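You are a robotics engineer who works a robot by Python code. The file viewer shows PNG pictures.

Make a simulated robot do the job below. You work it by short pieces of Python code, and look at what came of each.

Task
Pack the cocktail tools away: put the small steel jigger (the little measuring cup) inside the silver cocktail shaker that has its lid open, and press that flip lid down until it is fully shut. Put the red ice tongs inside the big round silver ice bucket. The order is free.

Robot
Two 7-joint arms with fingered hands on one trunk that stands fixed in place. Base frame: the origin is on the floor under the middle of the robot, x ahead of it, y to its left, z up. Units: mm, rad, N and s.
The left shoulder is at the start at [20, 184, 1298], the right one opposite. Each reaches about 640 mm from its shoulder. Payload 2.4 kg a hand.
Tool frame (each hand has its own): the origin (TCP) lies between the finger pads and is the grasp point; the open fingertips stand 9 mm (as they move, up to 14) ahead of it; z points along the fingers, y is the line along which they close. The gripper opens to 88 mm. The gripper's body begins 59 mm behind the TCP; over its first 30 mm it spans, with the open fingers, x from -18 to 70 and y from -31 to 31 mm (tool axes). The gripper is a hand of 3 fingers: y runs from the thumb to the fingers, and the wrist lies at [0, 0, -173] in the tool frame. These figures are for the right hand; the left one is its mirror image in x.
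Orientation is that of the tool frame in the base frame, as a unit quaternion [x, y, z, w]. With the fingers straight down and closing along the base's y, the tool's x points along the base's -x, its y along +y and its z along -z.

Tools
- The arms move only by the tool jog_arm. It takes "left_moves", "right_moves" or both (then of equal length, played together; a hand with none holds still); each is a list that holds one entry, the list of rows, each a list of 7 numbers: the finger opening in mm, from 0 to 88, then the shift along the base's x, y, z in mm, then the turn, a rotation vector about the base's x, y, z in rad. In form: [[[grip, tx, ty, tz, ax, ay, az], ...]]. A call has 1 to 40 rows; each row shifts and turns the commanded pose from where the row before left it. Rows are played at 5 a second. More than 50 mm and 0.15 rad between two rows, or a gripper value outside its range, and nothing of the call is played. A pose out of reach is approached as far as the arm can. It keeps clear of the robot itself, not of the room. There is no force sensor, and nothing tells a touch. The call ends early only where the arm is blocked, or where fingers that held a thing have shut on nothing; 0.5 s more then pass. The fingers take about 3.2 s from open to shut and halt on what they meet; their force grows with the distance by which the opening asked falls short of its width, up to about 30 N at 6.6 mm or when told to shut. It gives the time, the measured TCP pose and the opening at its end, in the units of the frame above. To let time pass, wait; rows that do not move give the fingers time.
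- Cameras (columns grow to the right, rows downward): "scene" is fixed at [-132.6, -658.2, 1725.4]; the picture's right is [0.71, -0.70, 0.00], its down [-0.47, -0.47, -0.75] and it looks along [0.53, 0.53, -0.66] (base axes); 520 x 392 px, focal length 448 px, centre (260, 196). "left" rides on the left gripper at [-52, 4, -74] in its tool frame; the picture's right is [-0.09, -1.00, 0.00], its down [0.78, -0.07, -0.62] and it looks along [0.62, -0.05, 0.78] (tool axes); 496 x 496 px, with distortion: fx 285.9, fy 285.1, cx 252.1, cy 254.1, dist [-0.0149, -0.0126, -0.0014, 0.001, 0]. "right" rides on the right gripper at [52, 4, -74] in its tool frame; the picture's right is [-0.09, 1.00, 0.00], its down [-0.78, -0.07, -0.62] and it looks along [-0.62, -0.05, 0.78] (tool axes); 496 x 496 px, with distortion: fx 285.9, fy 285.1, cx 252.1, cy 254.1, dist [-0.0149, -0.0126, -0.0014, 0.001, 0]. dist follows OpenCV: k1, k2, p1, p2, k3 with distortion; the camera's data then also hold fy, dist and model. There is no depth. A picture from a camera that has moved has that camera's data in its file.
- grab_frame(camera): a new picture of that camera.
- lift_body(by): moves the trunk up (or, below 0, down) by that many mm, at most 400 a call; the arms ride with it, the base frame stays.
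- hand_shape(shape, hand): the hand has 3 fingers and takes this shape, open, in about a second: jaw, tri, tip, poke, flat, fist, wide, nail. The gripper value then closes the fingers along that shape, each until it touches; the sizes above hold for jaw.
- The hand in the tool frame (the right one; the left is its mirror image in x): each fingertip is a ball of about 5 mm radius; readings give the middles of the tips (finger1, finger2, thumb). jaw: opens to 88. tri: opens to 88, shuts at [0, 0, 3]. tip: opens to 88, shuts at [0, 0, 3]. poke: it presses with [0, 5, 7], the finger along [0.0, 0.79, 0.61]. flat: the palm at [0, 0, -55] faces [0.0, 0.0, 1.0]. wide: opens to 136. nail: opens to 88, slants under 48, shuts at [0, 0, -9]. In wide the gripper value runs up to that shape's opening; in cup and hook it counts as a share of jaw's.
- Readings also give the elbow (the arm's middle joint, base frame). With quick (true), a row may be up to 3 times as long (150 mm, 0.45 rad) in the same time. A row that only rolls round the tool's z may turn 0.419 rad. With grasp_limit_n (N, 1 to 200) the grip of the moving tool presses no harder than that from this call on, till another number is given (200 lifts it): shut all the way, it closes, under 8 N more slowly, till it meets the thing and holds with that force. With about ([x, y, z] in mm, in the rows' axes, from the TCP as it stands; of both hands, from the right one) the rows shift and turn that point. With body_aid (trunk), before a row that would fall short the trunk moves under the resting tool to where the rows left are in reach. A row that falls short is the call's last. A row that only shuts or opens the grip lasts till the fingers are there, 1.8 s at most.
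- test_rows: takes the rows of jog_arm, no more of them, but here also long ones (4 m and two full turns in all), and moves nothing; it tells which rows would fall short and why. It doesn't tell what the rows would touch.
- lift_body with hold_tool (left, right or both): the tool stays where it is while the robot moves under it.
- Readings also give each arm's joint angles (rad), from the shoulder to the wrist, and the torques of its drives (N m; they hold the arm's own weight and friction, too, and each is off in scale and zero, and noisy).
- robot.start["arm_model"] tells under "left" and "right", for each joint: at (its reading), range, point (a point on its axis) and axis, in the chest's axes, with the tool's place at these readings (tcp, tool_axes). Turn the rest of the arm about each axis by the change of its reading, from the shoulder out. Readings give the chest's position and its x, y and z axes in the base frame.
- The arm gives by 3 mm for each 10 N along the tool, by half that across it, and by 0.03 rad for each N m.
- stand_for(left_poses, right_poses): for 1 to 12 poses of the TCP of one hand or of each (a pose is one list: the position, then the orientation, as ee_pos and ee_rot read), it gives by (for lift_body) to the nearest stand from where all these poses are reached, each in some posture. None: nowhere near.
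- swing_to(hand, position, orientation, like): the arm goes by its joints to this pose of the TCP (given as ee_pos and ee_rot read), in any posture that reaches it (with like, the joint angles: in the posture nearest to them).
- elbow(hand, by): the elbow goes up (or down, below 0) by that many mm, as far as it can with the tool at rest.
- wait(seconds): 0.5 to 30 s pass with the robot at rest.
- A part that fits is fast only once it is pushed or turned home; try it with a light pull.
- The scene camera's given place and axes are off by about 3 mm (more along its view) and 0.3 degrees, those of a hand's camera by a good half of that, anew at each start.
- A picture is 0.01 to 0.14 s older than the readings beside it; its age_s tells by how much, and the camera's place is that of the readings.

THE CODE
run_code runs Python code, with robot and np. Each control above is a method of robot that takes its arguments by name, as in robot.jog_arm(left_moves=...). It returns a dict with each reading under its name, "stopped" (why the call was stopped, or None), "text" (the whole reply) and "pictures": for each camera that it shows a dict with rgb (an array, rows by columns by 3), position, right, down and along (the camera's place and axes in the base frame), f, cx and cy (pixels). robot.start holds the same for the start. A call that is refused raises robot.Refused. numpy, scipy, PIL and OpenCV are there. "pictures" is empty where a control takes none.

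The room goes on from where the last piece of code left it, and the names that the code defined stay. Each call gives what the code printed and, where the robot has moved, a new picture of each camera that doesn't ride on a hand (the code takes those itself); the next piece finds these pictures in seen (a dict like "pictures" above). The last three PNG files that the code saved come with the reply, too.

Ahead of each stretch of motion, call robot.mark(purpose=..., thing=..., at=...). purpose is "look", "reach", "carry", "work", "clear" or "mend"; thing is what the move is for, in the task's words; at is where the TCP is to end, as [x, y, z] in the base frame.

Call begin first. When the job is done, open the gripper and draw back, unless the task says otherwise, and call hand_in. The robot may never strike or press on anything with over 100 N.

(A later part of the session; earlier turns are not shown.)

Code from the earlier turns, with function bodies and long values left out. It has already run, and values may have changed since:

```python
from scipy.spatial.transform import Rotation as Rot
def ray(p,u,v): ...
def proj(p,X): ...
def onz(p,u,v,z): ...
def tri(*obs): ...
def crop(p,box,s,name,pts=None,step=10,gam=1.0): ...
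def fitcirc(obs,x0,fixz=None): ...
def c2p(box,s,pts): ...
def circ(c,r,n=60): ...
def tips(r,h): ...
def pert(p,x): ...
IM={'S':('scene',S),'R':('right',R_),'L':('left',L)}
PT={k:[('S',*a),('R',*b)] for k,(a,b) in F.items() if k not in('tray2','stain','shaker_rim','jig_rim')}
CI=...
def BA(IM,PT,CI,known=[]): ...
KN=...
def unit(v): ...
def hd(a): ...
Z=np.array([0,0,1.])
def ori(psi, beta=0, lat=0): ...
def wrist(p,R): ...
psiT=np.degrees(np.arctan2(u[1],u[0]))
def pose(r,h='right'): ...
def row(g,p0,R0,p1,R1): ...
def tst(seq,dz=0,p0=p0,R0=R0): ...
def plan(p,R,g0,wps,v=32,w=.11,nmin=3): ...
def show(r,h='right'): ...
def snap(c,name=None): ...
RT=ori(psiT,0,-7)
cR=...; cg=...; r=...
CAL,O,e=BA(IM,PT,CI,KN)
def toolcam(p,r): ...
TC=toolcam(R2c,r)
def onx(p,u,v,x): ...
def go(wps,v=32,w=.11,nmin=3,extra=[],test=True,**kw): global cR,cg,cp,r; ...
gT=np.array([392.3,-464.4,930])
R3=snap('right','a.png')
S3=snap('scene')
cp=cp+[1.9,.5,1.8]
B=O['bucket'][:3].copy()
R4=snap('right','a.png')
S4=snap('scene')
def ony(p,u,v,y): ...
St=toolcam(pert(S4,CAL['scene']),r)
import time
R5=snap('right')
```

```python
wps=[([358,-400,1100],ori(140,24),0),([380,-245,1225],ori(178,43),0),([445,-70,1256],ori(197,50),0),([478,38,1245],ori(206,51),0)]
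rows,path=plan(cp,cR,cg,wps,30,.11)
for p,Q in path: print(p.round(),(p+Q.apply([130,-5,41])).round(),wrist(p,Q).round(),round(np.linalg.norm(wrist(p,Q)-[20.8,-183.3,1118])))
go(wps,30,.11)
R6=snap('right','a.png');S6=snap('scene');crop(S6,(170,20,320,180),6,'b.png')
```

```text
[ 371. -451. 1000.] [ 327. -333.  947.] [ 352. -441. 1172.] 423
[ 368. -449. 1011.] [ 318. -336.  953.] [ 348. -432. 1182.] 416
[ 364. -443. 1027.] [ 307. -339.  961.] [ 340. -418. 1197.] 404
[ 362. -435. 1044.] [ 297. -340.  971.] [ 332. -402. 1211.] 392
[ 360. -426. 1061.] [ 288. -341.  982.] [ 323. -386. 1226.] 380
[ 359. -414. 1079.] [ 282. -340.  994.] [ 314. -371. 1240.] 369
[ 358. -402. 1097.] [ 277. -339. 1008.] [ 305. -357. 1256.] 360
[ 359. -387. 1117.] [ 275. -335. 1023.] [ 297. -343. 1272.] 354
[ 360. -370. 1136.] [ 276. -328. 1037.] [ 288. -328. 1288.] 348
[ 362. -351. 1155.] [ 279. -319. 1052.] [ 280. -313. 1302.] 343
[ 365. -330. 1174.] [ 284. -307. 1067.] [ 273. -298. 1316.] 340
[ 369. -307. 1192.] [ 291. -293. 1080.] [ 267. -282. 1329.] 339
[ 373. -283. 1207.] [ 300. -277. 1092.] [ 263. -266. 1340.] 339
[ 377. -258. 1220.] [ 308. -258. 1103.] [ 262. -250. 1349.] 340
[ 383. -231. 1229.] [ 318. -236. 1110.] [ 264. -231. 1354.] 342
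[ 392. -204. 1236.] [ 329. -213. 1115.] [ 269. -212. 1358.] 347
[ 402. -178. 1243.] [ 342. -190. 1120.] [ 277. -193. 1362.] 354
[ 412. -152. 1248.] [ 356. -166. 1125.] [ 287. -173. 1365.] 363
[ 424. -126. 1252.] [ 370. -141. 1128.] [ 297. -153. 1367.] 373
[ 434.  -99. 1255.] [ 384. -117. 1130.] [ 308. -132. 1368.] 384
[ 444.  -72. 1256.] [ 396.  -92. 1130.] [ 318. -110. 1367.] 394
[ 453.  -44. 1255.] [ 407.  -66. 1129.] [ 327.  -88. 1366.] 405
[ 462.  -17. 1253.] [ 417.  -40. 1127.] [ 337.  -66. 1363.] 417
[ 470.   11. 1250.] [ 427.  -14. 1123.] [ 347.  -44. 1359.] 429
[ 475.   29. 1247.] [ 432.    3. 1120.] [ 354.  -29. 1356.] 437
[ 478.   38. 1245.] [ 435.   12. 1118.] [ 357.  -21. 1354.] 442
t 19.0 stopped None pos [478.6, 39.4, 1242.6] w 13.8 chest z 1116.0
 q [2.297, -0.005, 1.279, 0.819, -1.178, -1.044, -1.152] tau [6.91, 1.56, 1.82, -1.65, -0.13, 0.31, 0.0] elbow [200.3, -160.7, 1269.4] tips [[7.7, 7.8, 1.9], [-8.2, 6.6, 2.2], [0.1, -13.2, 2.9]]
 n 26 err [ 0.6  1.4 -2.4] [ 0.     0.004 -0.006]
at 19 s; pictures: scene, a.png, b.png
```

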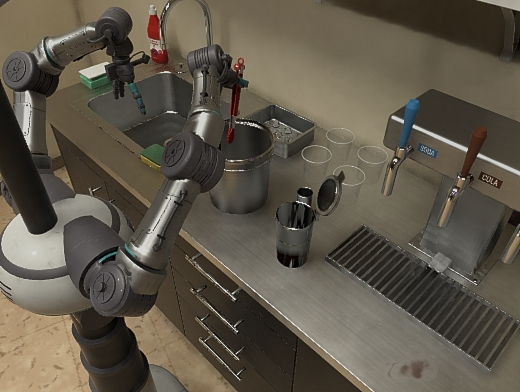

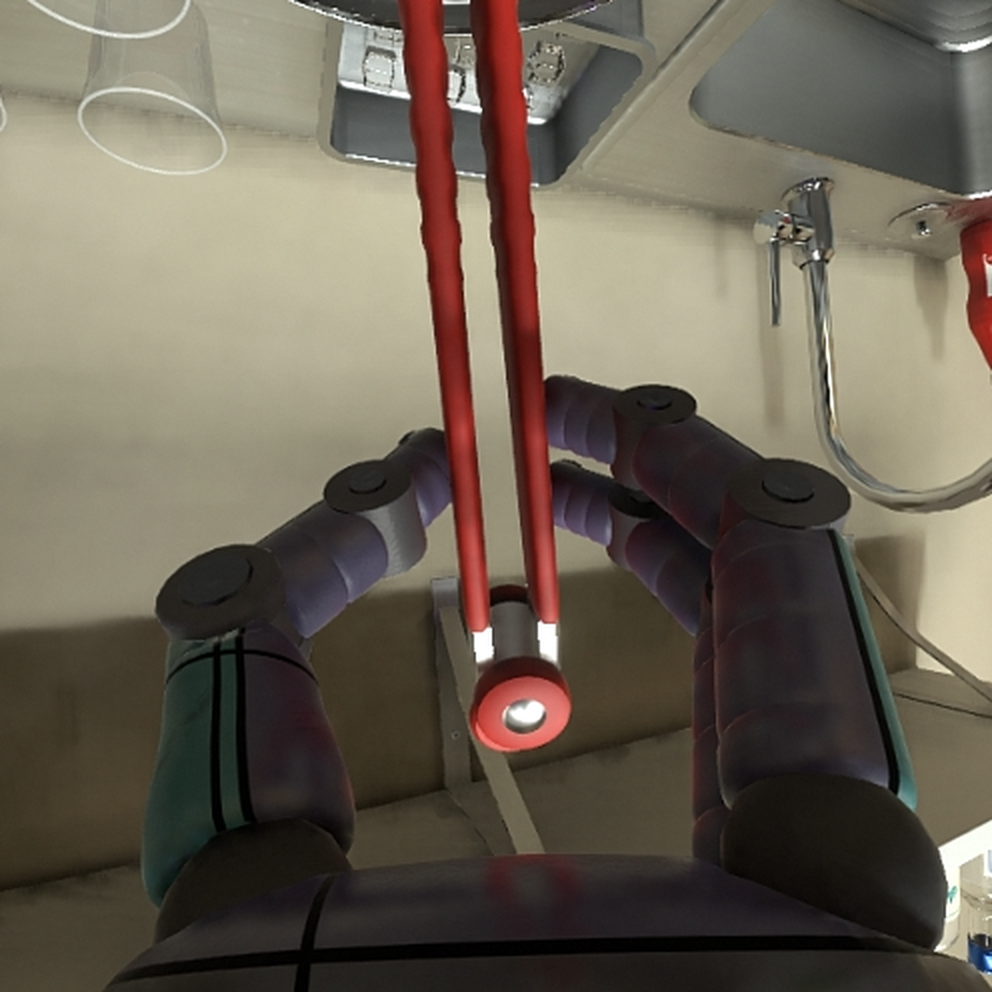

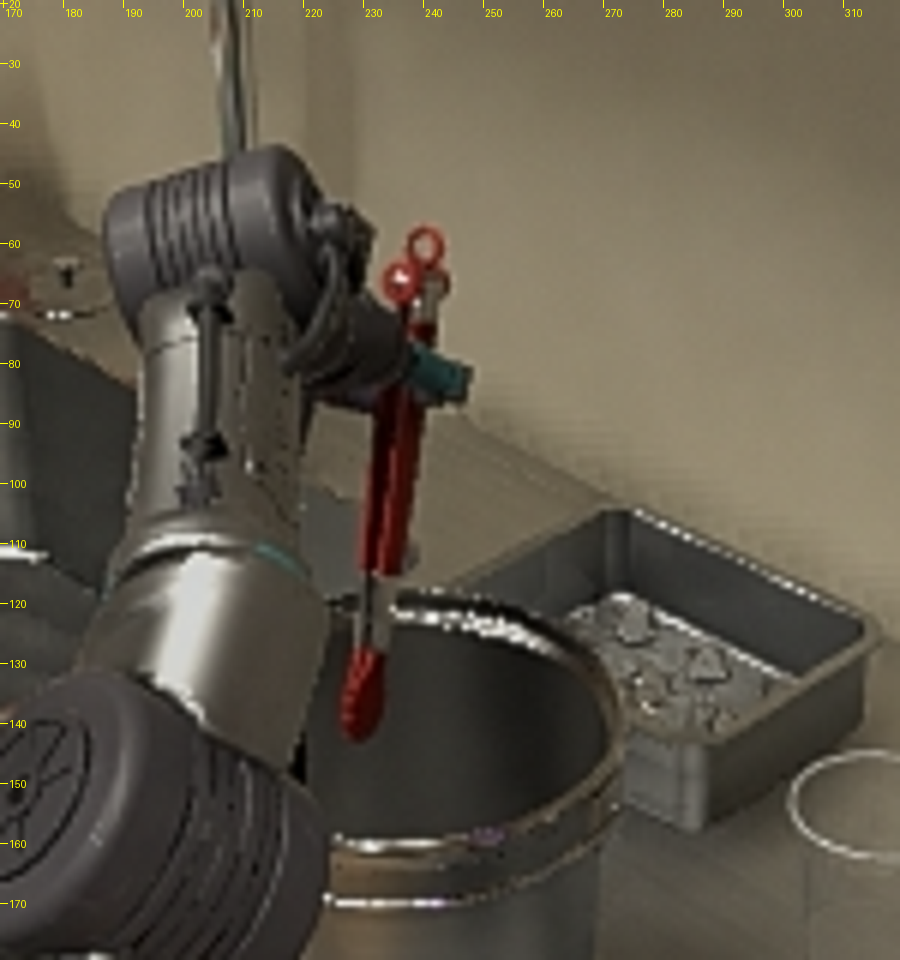

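```python
St=toolcam(pert(S6,CAL['scene']),r)
pvt,e=tri((St,236,65.6),(TC,262,356.5));print('pivot',pvt,e)
o,d=ray(St,229,143)
for s in np.arange(1020,1120,10): X=o+d*s; print(X,np.linalg.norm(X-pvt))
# apparent size of the pivot disc
crop(R6,(220,280,320,400),5,'a.png');crop(R3,(220,260,320,380),5,'b.png')
def handpts():
    H={}
    H['cam']=np.array([[70,y,z] for y in(-8,16) for z in(-78,-92)]+[[58,y,-68] for y in(-8,16)])
    t=np.linspace(0,2*np.pi,16,endpoint=False)
    H['body']=np.array([[18*np.cos(a),31*np.sin(a),z] for a in t for z in(-60,-75,-90)])
    H['bell']=np.array([[27*np.cos(a),27*np.sin(a),z] for a in t for z in(-105,-120,-135,-150)])
    H['wrist']=np.array([[33*np.cos(a),y,-173+33*np.sin(a)] for a in t for y in(-35,0,35)])
    H['box']=np.array([[-38,y,z] for y in(-15,15) for z in(-70,-105)])
    H['fing']=np.array([[x,y,z] for x in(-17,17) for y in(-43,43) for z in(-35,-10)])
    return H
HP=handpts()
def bclear(X):
    rr=np.hypot(X[:,0]-B[0],X[:,1]-B[1]);z=X[:,2]; wall=np.interp(z,[915,1098],[75,84])
    return np.where(z<1095,np.abs(wall-rr),np.hypot(rr-87,z-1096)-4).min()
def bp(a,z,psi=26): return np.array([B[0],B[1],z])+hd(psi)*a
wps=[(bp(34,1150),ori(206,41),0),(bp(40,1085),ori(206,37),0),(bp(40,1036),ori(206,35),0)]
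rows,path=plan(cp,cR,cg,wps,22,.08)
for p,Q in path:
    tip=p+Q.apply([134,-5,36]); rg=p+Q.apply([-57,0,-8])
    print(p.round(),'tip',round(np.hypot(*(tip-B)[:2])),round(tip[2]),'ring',round(np.hypot(*(rg-B)[:2])),round(rg[2]),{k:round(bclear(p+Q.apply(v))) for k,v in HP.items()},round(np.linalg.norm(wrist(p,Q)-[20.8,-183.3,1117])))
```

```text
pivot [-35.635   0.327 -19.676] [0.3, 0.3]
[135.981 -22.066 -18.815] 173.07318180686346
[135.7   -18.678  -9.411] 172.69158882460155
[135.419 -15.29   -0.006] 172.888528945037
[135.138 -11.902   9.398] 173.66203393601185
[134.858  -8.514  18.802] 175.00445885978493
[134.577  -5.126  28.207] 176.90285246660042
[134.296  -1.738  37.611] 179.33956005531354
[134.015   1.65   47.016] 182.292996000524
[133.734   5.038  56.42 ] 185.73851237926038
[133.453   8.426  65.824] 189.64929098437014
[ 480.   39. 1238.] tip 45 1112 ring 44 1287 {'cam': 135, 'body': 168, 'bell': 185, 'wrist': 218, 'box': 222, 'fing': 138} 443
[ 484.   41. 1225.] tip 44 1101 ring 50 1273 {'cam': 124, 'body': 158, 'bell': 174, 'wrist': 208, 'box': 211, 'fing': 126} 444
[ 489.   43. 1204.] tip 44 1083 ring 57 1251 {'cam': 108, 'body': 143, 'bell': 158, 'wrist': 192, 'box': 194, 'fing': 108} 446
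[ 493.   45. 1184.] tip 44 1065 ring 64 1229 {'cam': 92, 'body': 129, 'bell': 142, 'wrist': 175, 'box': 175, 'fing': 90} 447
[ 496.   47. 1163.] tip 44 1046 ring 69 1207 {'cam': 75, 'body': 115, 'bell': 126, 'wrist': 158, 'box': 155, 'fing': 72} 448
[ 499.   48. 1142.] tip 44 1028 ring 73 1185 {'cam': 58, 'body': 99, 'bell': 109, 'wrist': 141, 'box': 135, 'fing': 55} 448
[ 501.   49. 1121.] tip 44 1008 ring 77 1163 {'cam': 42, 'body': 85, 'bell': 93, 'wrist': 122, 'box': 115, 'fing': 42} 447
[ 503.   50. 1100.] tip 45 989 ring 80 1141 {'cam': 27, 'body': 71, 'bell': 77, 'wrist': 104, 'box': 96, 'fing': 28} 446
[ 504.   50. 1078.] tip 46 969 ring 81 1119 {'cam': 16, 'body': 60, 'bell': 62, 'wrist': 85, 'box': 78, 'fing': 19} 444
[ 504.   50. 1057.] tip 48 950 ring 82 1097 {'cam': 11, 'body': 52, 'bell': 49, 'wrist': 66, 'box': 63, 'fing': 18} 443
[ 504.   50. 1043.] tip 49 936 ring 82 1082 {'cam': 11, 'body': 52, 'bell': 42, 'wrist': 53, 'box': 55, 'fing': 18} 442
[ 504.   50. 1036.] tip 49 930 ring 82 1075 {'cam': 11, 'body': 50, 'bell': 39, 'wrist': 47, 'box': 52, 'fing': 17} 441
at 19 s; pictures: a.png, b.png
```

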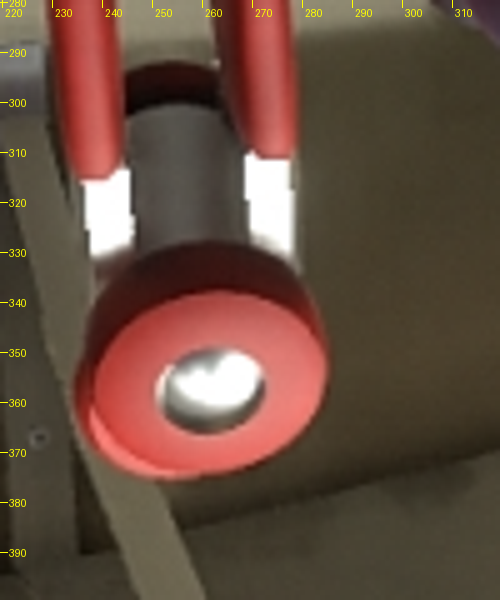

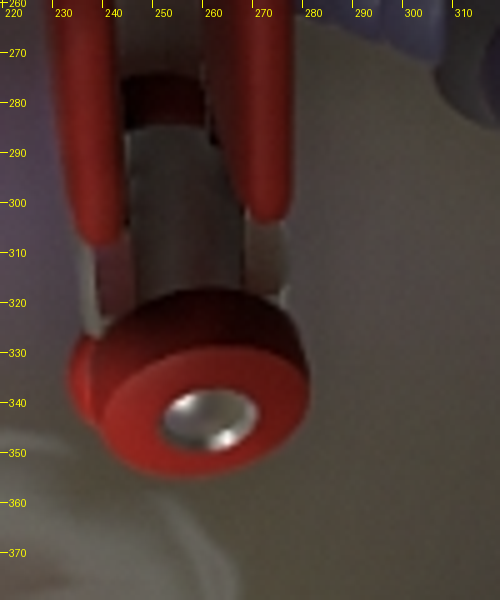

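```python
off=np.array([.6,1.4,-1.5])
wps=[(bp(32,1150)-off,ori(206,42),0),(bp(37,1085)-off,ori(206,37),0),(bp(38,1024)-off,ori(206,35),0)]
robot.mark(purpose="carry",thing="red ice tongs",at=list(map(float,bp(38,1024))))
go(wps,20,.08)
R7=snap('right','a.png');S7=snap('scene');crop(S7,(170,70,320,230),6,'b.png')
```

```text
t 22.2 stopped None pos [502.5, 50.5, 1024.2] w 13.9 chest z 1116.4
 q [1.89, -0.073, 1.127, 0.874, -1.304, -0.892, -1.07] tau [7.35, 0.51, 1.78, -1.38, 0.1, -0.11, -0.03] elbow [248.1, -142.3, 1179.9] tips [[8.4, 6.7, 2.1], [-8.2, 6.6, 2.2], [0.1, -13.2, 2.9]]
 n 14 err [ 1.344  2.384 -1.3  ] [-0.003  0.006  0.001]
at 22 s; pictures: scene, a.png, b.png
```

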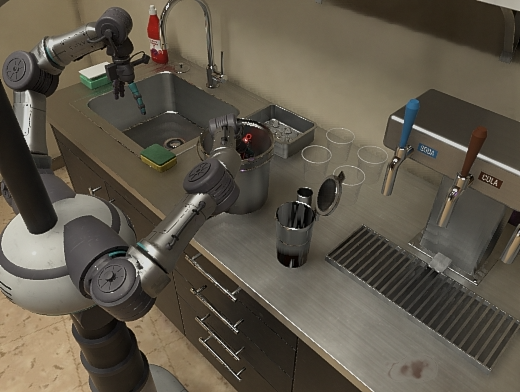

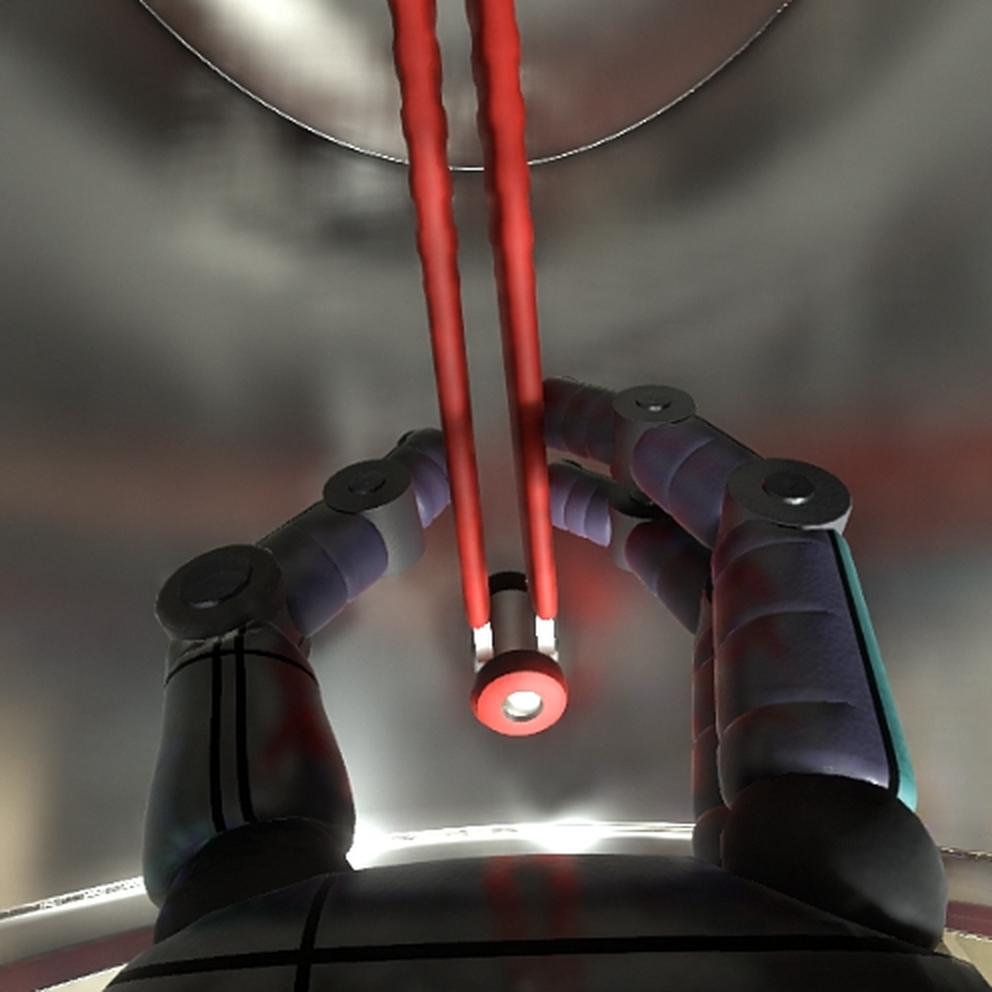

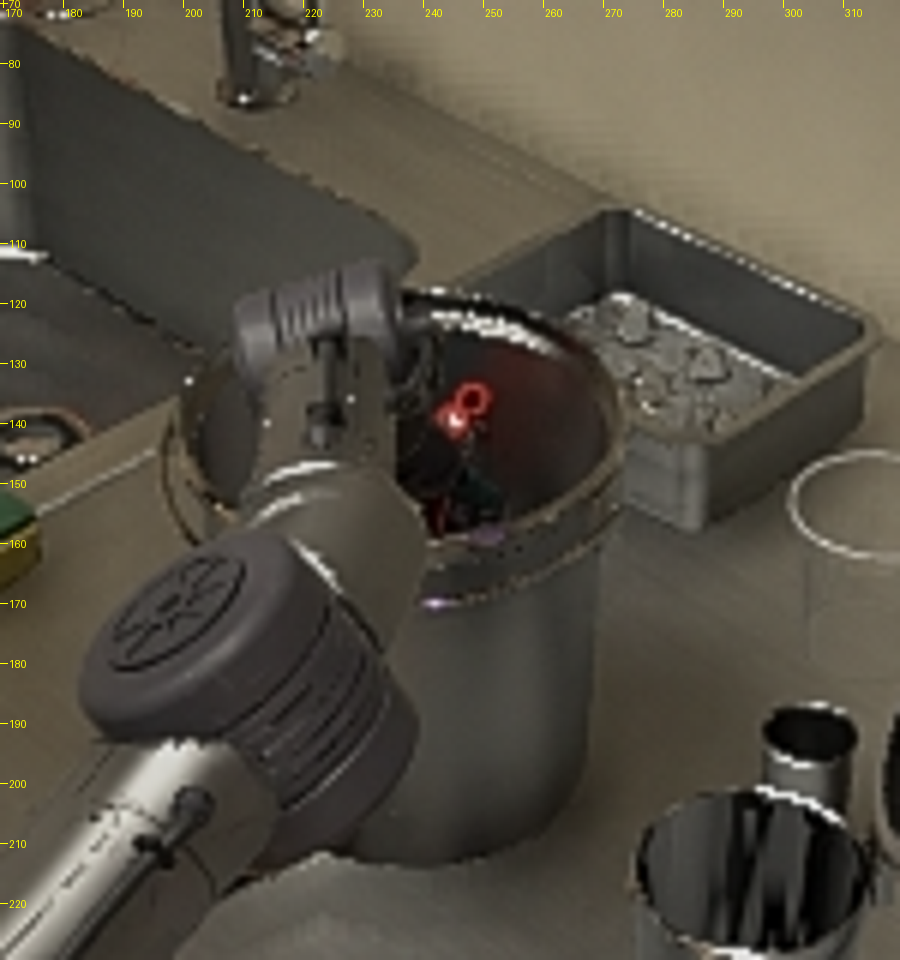

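```python
R7c=pert(R7,CAL['right'])
for z in [916,920,926,935]: print(z,[round(float(np.hypot(*(onz(R7c,a/2,b/2,z)[:2]-B[:2]))),1) for a,b in [(140,2),(230,95),(350,156),(468,170),(600,145),(700,90),(788,4)]])
robot.mark(purpose="clear",thing="red ice tongs",at=list(map(float,bp(38,1140))))
r=robot.jog_arm(right_moves=[[[42.,0,0,0,0,0,0]]]);cg=42;show(r)
R8=snap('right','a.png');S8=snap('scene');crop(S8,(170,70,320,230),6,'b.png')
```

```text
916 [78.7, 83.1, 83.8, 82.1, 82.4, 82.5, 80.7]
920 [75.9, 79.9, 80.3, 78.5, 78.9, 79.2, 77.8]
926 [71.7, 75.0, 74.9, 73.0, 73.6, 74.3, 73.4]
935 [65.5, 67.7, 66.9, 64.9, 65.7, 67.0, 67.0]
t 23.9 stopped None pos [500.8, 48.4, 1023.5] w 42.6 chest z 1116.4
 q [1.892, -0.068, 1.126, 0.883, -1.306, -0.888, -1.065] tau [7.87, 0.95, 2.01, -1.49, -0.05, 0.12, 0.01] elbow [245.8, -140.6, 1182.2] tips [[8.1, 25.8, 4.1], [-7.9, 25.9, 4.1], [1.0, -27.7, 3.1]]
at 24 s; pictures: scene, a.png, b.png
```

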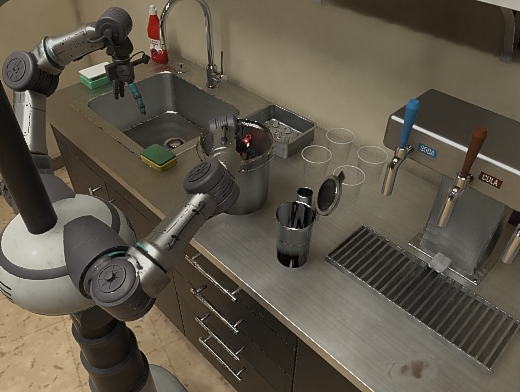

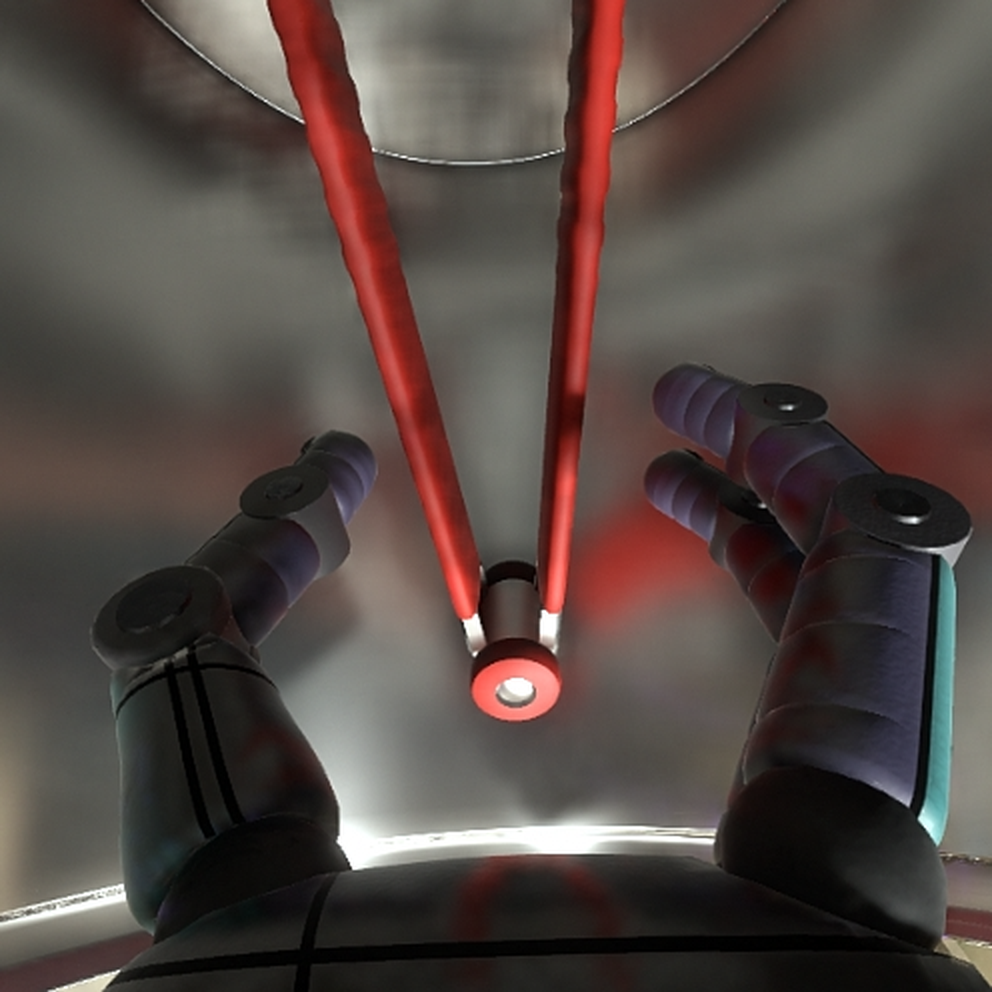

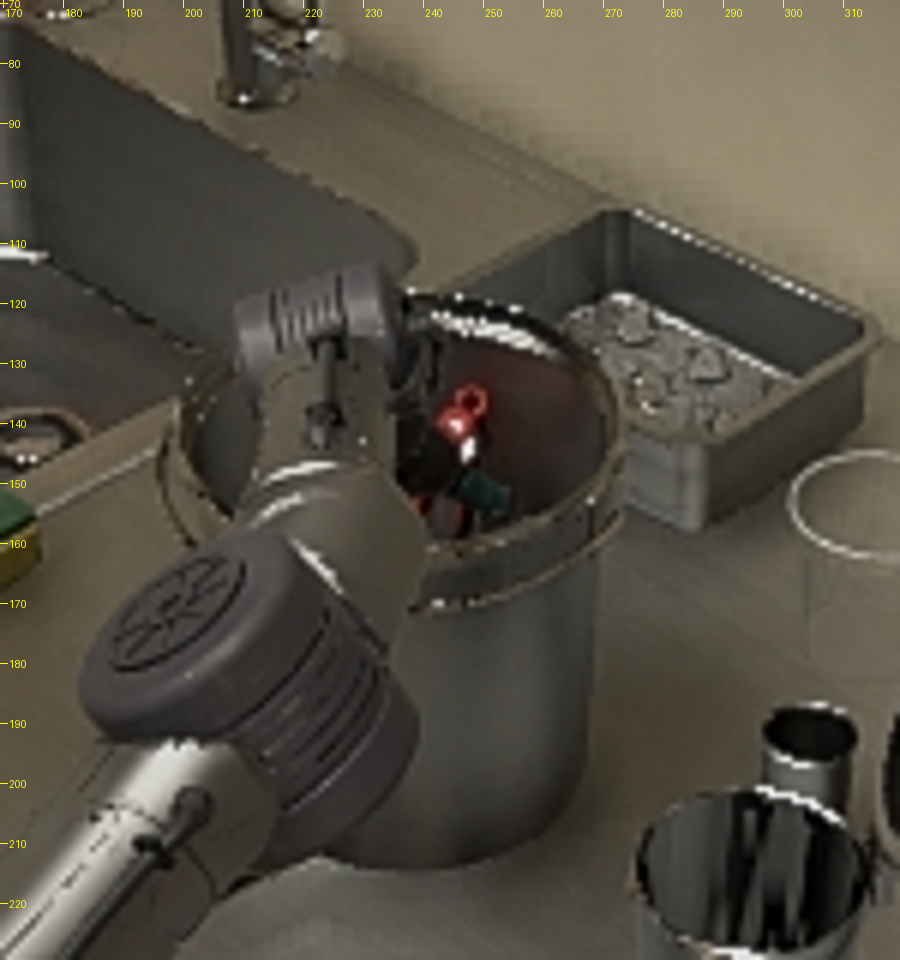

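```python
from scipy.spatial import cKDTree
def lean(psi,t,h): # tool x heading psi, fingers leaning by t toward heading h
    return Rot.from_rotvec(np.cross(-Z,hd(h))*np.radians(t))*ori(psi)
C=O['shaker'][:3].copy(); J=O['jig'][:3].copy()
tab=(O['tab1']+O['tab2'])/2; nrm=unit((tab-C)*[1,1,0]); print(nrm,np.degrees(np.arctan2(nrm[1],nrm[0])))
ax=np.cross(Z,nrm); H=C+nrm*48+Z*5
ld=unit(tab-H); print(np.degrees(np.arctan2(ld[2],-ld@nrm)),np.linalg.norm(tab-H))
OB={'bucket':np.vstack([circ([B[0],B[1],z],np.interp(z,[915,1085,1090],[78,86,91]),120) for z in list(range(915,1099,8))+[1099]]+[circ([B[0],B[1],1082],98,120)]),
'shaker':np.vstack([circ([C[0],C[1],z],np.interp(z,[914,1050],[37.5,43.5]),60) for z in np.linspace(914,1050,25)]),
'lid':np.array([H+ld*(48+rr*np.cos(a))+ax*rr*np.sin(a) for rr in(0,10,20,30,38,46) for a in np.linspace(0,6.28,50)]+[H+ld*s+ax*y for s in(95,100,105,110) for y in(-12,-6,0,6,12)]),
'cups':np.vstack([circ([669,y,993],40) for y in(-179,-85)]),
'tap':np.vstack([circ([554,-353,z],13,12) for z in range(1200,1335,8)]+[circ([534,-353,z],10,12) for z in range(1120,1210,8)]+[[[588,y,z] for y in range(-420,-290,8) for z in range(1180,1270,8)]])}
TR={k:cKDTree(v) for k,v in OB.items()}
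SH=np.array([20.8,-183.3,1117])
def clear(path,skip=()):
    for p,Q in path:
        parts={k:p+Q.apply(v) for k,v in HP.items()}; parts['tips']=p+Q.apply([[x,y,9] for x in(-13,13) for y in(-20,20)])
        w=wrist(p,Q); s=''
        for k,t in TR.items():
            if k in skip: continue
            d={n:t.query(v)[0].min() for n,v in parts.items()}; d['fore']=t.query(w+np.outer(np.arange(20,200,10),unit(SH-w)))[0].min()-33
            n=min(d,key=d.get); s+=f' {k}:{n} {d[n]:.0f}'
        print(p.round(),'reach',round(np.linalg.norm(w-SH)),s)
RJ=lean(252,29,12)
yd=unit(RJ.apply([0,1,0])*[1,1,0]); gJ=J+yd*21.5-Z*9; print(gJ,yd)
preJ=gJ+[-12,-2,48]
wps=[(bp(37,1080),ori(206,35),40),(bp(30,1135),lean(209,35,25),34),([505,-40,1140],lean(226,32,18),22),([520,-118,1085],lean(244,29,14),16),(preJ,RJ,16)]
rows,path=plan(cp,cR,cg,wps,26,.1);clear(path)
print(robot.test_rows(right_moves=[rows+[row(16,preJ,RJ,gJ,RJ)]])['text'])
```

```text
[ 0.799 -0.602  0.   ] -37.011197430497745
115.41751838596039 110.96834360299387
[ 542.962 -114.287  954.904] [-0.931  0.365 -0.   ]
[ 501.   49. 1034.] reach 438  bucket:cam 11 shaker:fore 160 lid:wrist 211 cups:fing 145 tap:wrist 309
[ 501.   49. 1051.] reach 441  bucket:cam 12 shaker:fore 167 lid:wrist 216 cups:fing 153 tap:wrist 310
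[ 501.   49. 1077.] reach 446  bucket:cam 21 shaker:fore 179 lid:fing 216 cups:fing 168 tap:wrist 310
[ 499.   49. 1103.] reach 451  bucket:cam 35 shaker:cam 187 lid:fing 218 cups:fing 185 tap:fing 310
[ 495.   47. 1129.] reach 455  bucket:tips 49 shaker:cam 197 lid:fing 222 cups:fing 203 tap:fing 305
[ 496.   33. 1137.] reach 454  bucket:fing 53 shaker:cam 188 lid:fing 212 cups:tips 202 tap:fing 291
[ 499.    7. 1139.] reach 451  bucket:tips 41 shaker:cam 169 lid:fing 189 cups:tips 192 tap:fing 265
[ 502.  -19. 1140.] reach 448  bucket:tips 31 shaker:cam 153 lid:fing 167 cups:tips 185 tap:fing 241
[ 506.  -44. 1140.] reach 447  bucket:tips 28 shaker:cam 142 lid:fing 146 cups:tips 179 tap:fing 216
[ 509.  -69. 1133.] reach 444  bucket:tips 18 shaker:cam 127 lid:cam 123 cups:tips 171 tap:fing 193
[ 513.  -91. 1120.] reach 441  bucket:tips 21 shaker:cam 109 lid:cam 97 cups:tips 160 tap:fing 173
[ 516. -110. 1103.] reach 438  bucket:fing 18 shaker:cam 90 lid:cam 72 cups:tips 145 tap:fing 158
[ 521. -118. 1080.] reach 437  bucket:fing 22 shaker:cam 69 lid:cam 51 cups:tips 125 tap:fing 157
[ 525. -118. 1054.] reach 435  bucket:fing 26 shaker:cam 48 lid:cam 36 cups:tips 105 tap:cam 161
[ 528. -117. 1029.] reach 433  bucket:box 24 shaker:cam 27 lid:cam 28 cups:tips 88 tap:cam 162
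[ 530. -117. 1011.] reach 433  bucket:box 22 shaker:cam 18 lid:cam 28 cups:tips 80 tap:wrist 165
[ 531. -116. 1003.] reach 433  bucket:box 26 shaker:cam 15 lid:cam 29 cups:tips 78 tap:wrist 166
every row is in reach
right fingertips at the last pose, as now bent (base frame): [[521.0, -112.0, 937.0], [525.0, -97.0, 941.0], [568.0, -123.0, 963.0]]
at 24 s; pictures: scene
```

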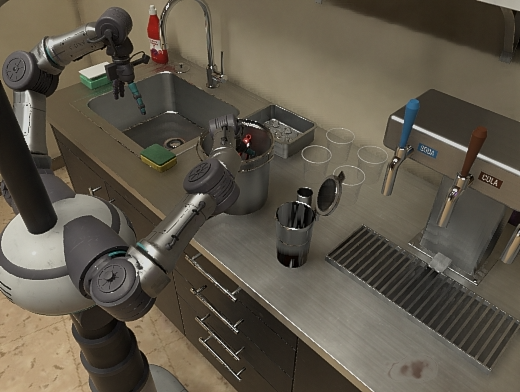

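```python
RJ=lean(256,25,8)
yd=unit(RJ.apply([0,1,0])*[1,1,0]); gJ=J+yd*21.5-Z*9; print(gJ,yd)
preJ=gJ+[-3,0,45]
wps=[(bp(37,1080),ori(206,36),40),(bp(28,1135),lean(209,37,25),34),([503,-45,1145],lean(226,33,18),22),([526,-122,1090],lean(246,28,12),16),(preJ,RJ,16)]
rows,path=plan(cp,cR,cg,wps,26,.1);clear(path+[(gJ,RJ)])
print(robot.test_rows(right_moves=[rows+[row(16,preJ,RJ,gJ,RJ)]])['text'])
```

```text
[ 542.312 -116.206  954.904] [-0.961  0.276 -0.   ]
[ 501.   48. 1034.] reach 438  bucket:cam 11 shaker:fore 159 lid:wrist 210 cups:fing 145 tap:wrist 309
[ 501.   49. 1051.] reach 440  bucket:cam 11 shaker:fore 166 lid:wrist 215 cups:fing 153 tap:wrist 309
[ 501.   49. 1076.] reach 443  bucket:cam 19 shaker:fore 178 lid:fing 216 cups:fing 167 tap:wrist 310
[ 499.   49. 1101.] reach 446  bucket:cam 31 shaker:cam 185 lid:fing 218 cups:fing 183 tap:fing 310
[ 494.   47. 1125.] reach 448  bucket:tips 48 shaker:cam 193 lid:fing 221 cups:fing 201 tap:fing 306
[ 494.   35. 1139.] reach 447  bucket:fing 55 shaker:cam 188 lid:fing 213 cups:tips 205 tap:fing 293
[ 496.   10. 1142.] reach 445  bucket:tips 46 shaker:cam 171 lid:fing 192 cups:tips 197 tap:fing 269
[ 499.  -15. 1144.] reach 443  bucket:tips 36 shaker:cam 156 lid:fing 171 cups:tips 191 tap:fing 245
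[ 502.  -40. 1145.] reach 443  bucket:tips 36 shaker:cam 146 lid:fing 151 cups:tips 186 tap:fing 221
[ 507.  -63. 1142.] reach 443  bucket:tips 24 shaker:cam 136 lid:fing 132 cups:tips 179 tap:fing 198
[ 512.  -86. 1132.] reach 443  bucket:fing 26 shaker:cam 121 lid:cam 108 cups:tips 169 tap:fing 177
[ 518. -105. 1117.] reach 444  bucket:fing 22 shaker:cam 105 lid:cam 83 cups:tips 155 tap:fing 159
[ 524. -120. 1098.] reach 445  bucket:fing 28 shaker:fing 85 lid:cam 58 cups:tips 138 tap:fing 149
[ 529. -122. 1074.] reach 447  bucket:fing 31 shaker:cam 70 lid:cam 41 cups:tips 115 tap:cam 153
[ 534. -121. 1049.] reach 448  bucket:fing 33 shaker:cam 52 lid:cam 29 cups:tips 95 tap:cam 154
[ 537. -119. 1025.] reach 450  bucket:box 24 shaker:cam 36 lid:cam 27 cups:tips 79 tap:wrist 156
[ 539. -117. 1008.] reach 451  bucket:box 24 shaker:cam 31 lid:cam 28 cups:tips 71 tap:wrist 158
[ 539. -116. 1000.] reach 451  bucket:box 23 shaker:cam 30 lid:cam 31 cups:fing 66 tap:wrist 159
[ 542. -116.  955.] reach 453  bucket:wrist 25 shaker:cam 29 lid:cam 55 cups:fing 54 tap:wrist 167
every row is in reach
right fingertips at the last pose, as now bent (base frame): [[519.0, -116.0, 939.0], [523.0, -101.0, 941.0], [568.0, -122.0, 962.0]]
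at 24 s; pictures: scene
```

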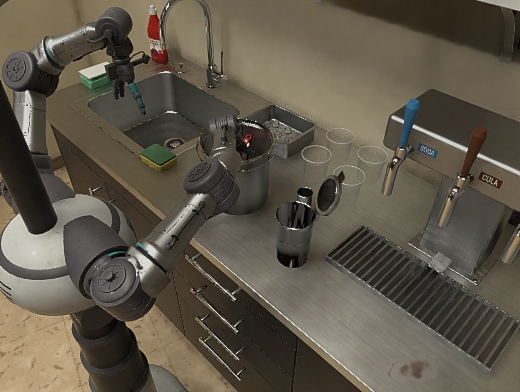

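```python
RJ=lean(256,26,8)
robot.mark(purpose="clear",thing="red ice tongs",at=[494,40,1136])
ok=go([(bp(38,1080),ori(206,36),42),([494,40,1136],lean(210,37,24),42)],26,.1)
if ok:
    R9=snap('right','b.png')
    robot.mark(purpose="reach",thing="small steel jigger",at=list(map(float,gJ)))
    go([([503,-45,1145],lean(226,33,18),30),([526,-122,1090],lean(246,28,12),18),(preJ,RJ,16)],24,.1)
R10=snap('right');R10c=pert(R10,CAL['right'])
allp=np.vstack([circ(v,v[3],36) for v in O.values() if len(v)==4])
crop(R10c,(0,0,496,496),2,'a.png',circ(J,20.8,36),step=20)
```

```text
t 25.7 stopped None pos [492.3, 39.9, 1135.0] w 42.5 chest z 1116.4
 q [2.098, -0.082, 1.21, 0.756, -1.171, -1.096, -1.269] tau [7.76, 1.8, 1.72, -1.17, 0.01, 0.07, 0.04] elbow [231.1, -138.2, 1228.7] tips [[8.1, 25.8, 4.1], [-7.9, 25.9, 4.1], [-0.3, -26.5, 2.5]]
 n 7 err [-1.7 -0.1 -1. ] [-0.001 -0.004  0.001]
t 28.9 stopped None pos [540.1, -114.9, 997.7] w 17.4 chest z 1118.3
 q [1.799, 0.178, 1.117, 0.712, -1.274, -1.054, -2.386] tau [8.65, 0.65, 1.78, -0.95, -0.05, 0.04, 0.03] elbow [253.0, -200.0, 1158.1] tips [[8.2, 13.1, 3.0], [-8.4, 14.1, 3.6], [1.0, -14.0, 1.8]]
 n 14 err [ 0.788  1.306 -2.204] [ 0.001 -0.005 -0.002]
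at 29 s; pictures: scene, b.png, a.png
```

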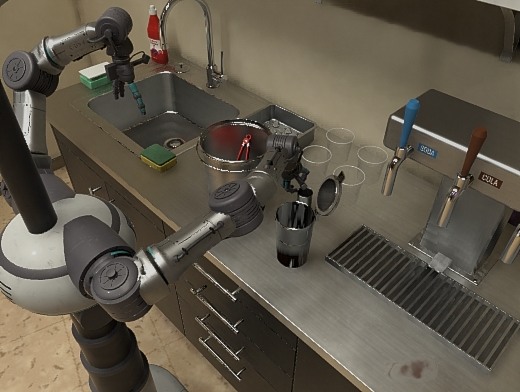

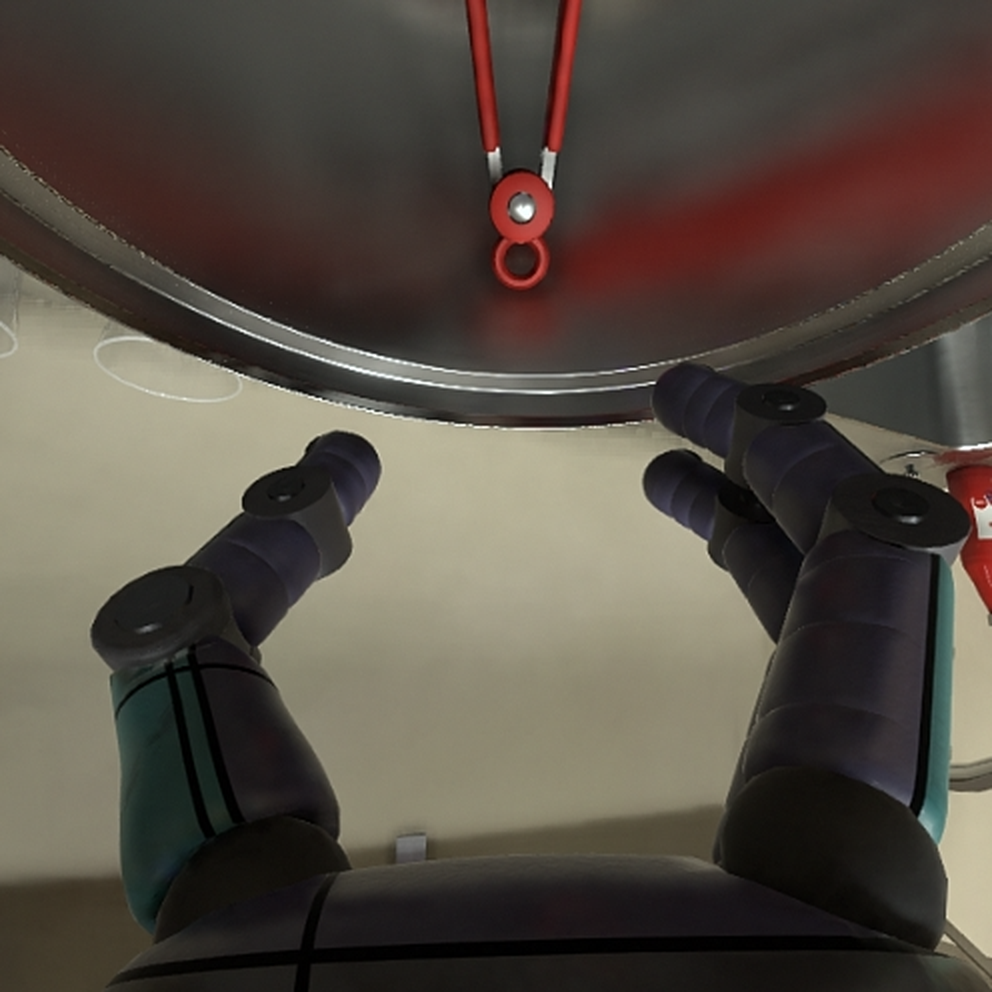

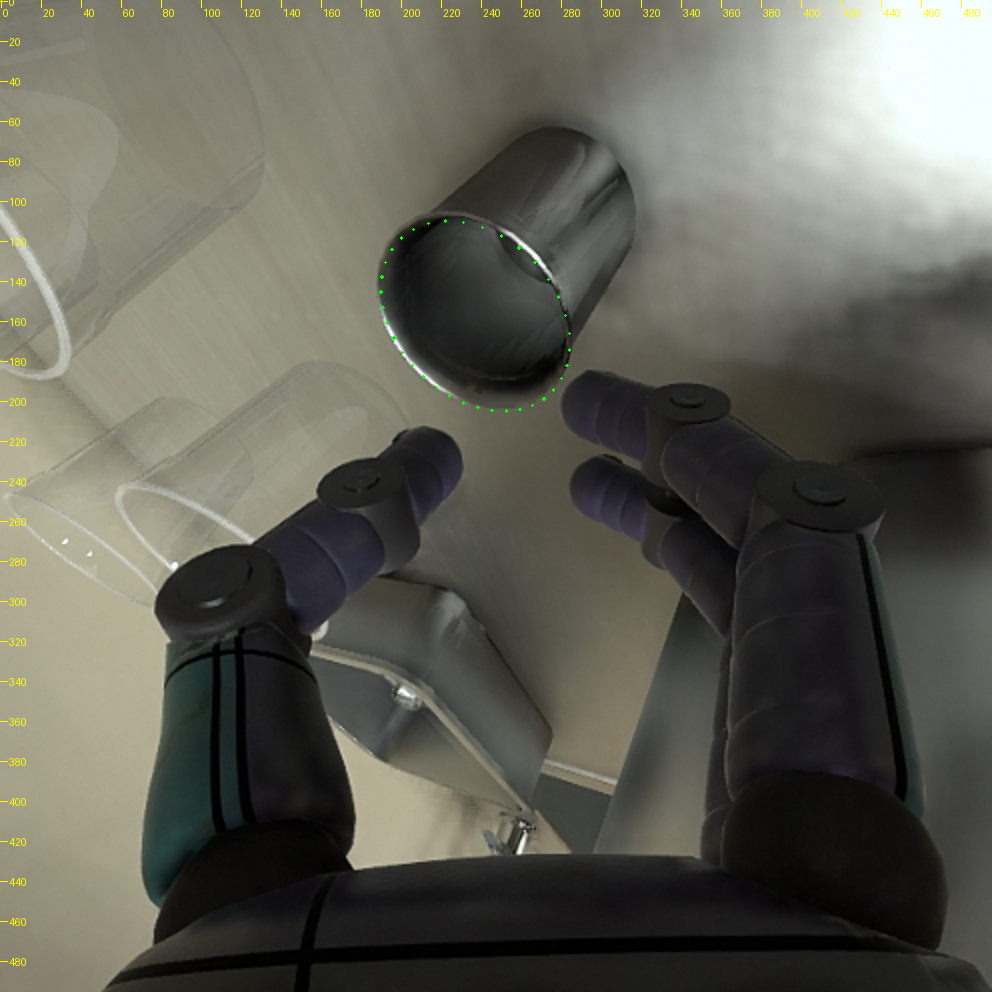

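```python
IM['R10']=('right',R10)
CI['jig'][0].append(('R10',c2p((0,0),2,[(380,285),(392,240),(415,221),(450,214),(500,229),(540,263),(565,310),(570,345),(555,388),(505,409),(455,398),(415,368),(388,325)])))
PT.pop('hinge')
CAL2,O2,e=BA(IM,PT,CI,KN);print(CAL2,e,O2['jig'],O2['shaker'])
R10c=pert(R10,CAL2['right']);J=O2['jig'][:3]
fb=fitcirc([(R10c,c2p((0,0),2,[(530,134),(558,127),(590,136),(618,162),(634,200),(633,232)]))],[563,-122,914,18],fixz=914);print(fb)
crop(R10c,(175,50,335,220),6,'a.png',np.vstack([circ(J,O2['jig'][3],36),circ([J[0],J[1],914],18.5,36)]))
```

```text
{'scene': array([  0.697,   1.219, -12.413,  -0.001,   0.001,  -0.005]), 'right': array([-0.279,  1.42 ,  3.6  ,  0.   , -0.001, -0.003]), 'left': array([ 3.302,  0.104,  0.084, -0.001,  0.   ,  0.005])} 0.6817870973037738 [ 562.358 -122.961  964.748   20.894] [ 412.121 -217.974 1049.621   43.224]
(array([ 561.605, -124.021,  914.524,   18.773]), np.float64(0.07800439759468128))
at 29 s; pictures: a.png
```

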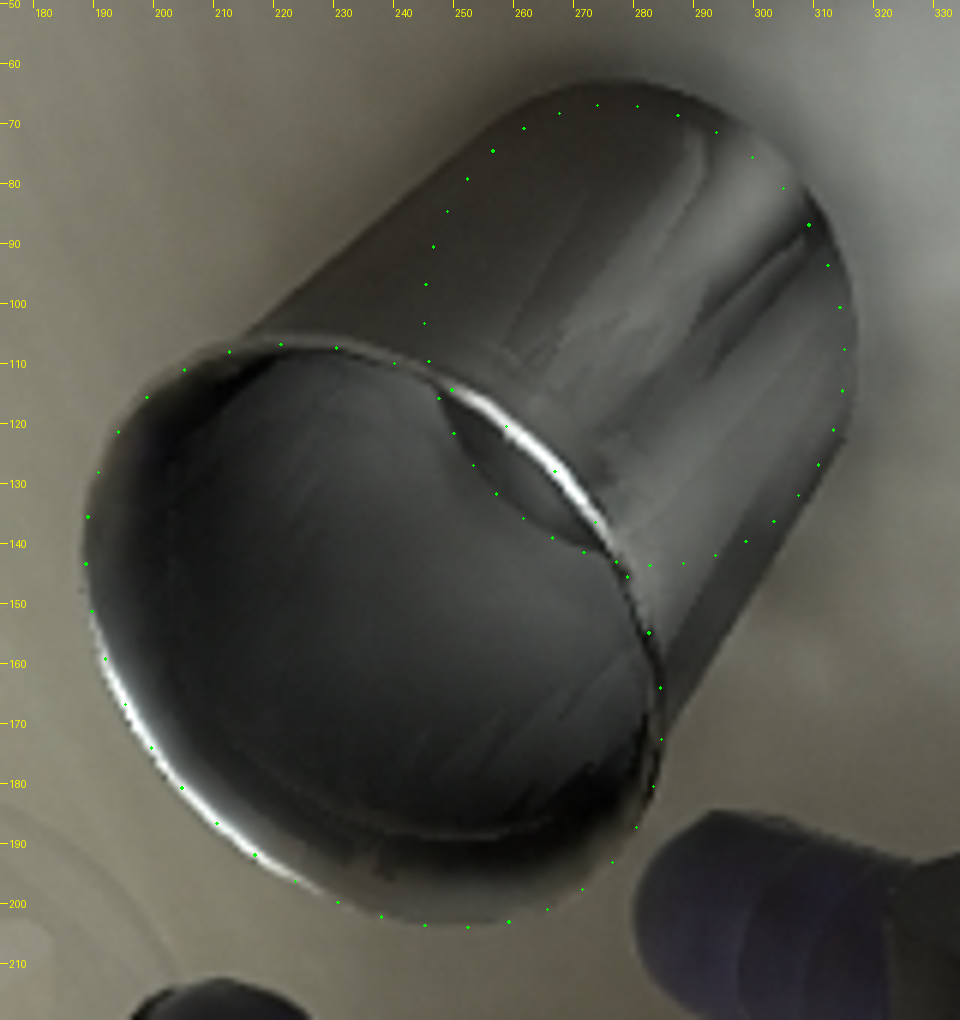

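```python
CAL=CAL2; C=O2['shaker'][:3].copy()
J=np.array([562.2,-123.3,964.5])
yd=unit(RJ.apply([0,1,0])*[1,1,0]); gJ=J+yd*20-Z*11.5-RJ.apply([0,0,2.5]); print(gJ)
off=np.array([.8,1.0,-1.5])
robot.mark(purpose="reach",thing="small steel jigger",at=list(map(float,gJ)))
go([(gJ-off,RJ,16)],v=14,extra=[0,0],grasp_limit_n=7.5)
R11=snap('right','a.png');S11=snap('scene');crop(S11,(260,140,370,240),8,'b.png')
```

```text
[ 541.909 -117.871  955.247]
t 31.9 stopped None pos [543.3, -118.4, 956.3] w 1.6 chest z 1117.5
 q [1.695, 0.183, 1.148, 0.702, -1.353, -0.983, -2.372] tau [8.86, 0.04, 1.94, -1.11, -0.02, 0.14, 0.02] elbow [258.3, -204.6, 1135.2] tips [[7.4, 4.5, 2.3], [-8.2, 3.8, 3.0], [0.2, -4.7, 2.3]]
 n 8 err [ 2.191  0.471 -0.447] [ 0.    -0.004 -0.005]
at 32 s; pictures: scene, a.png, b.png
```

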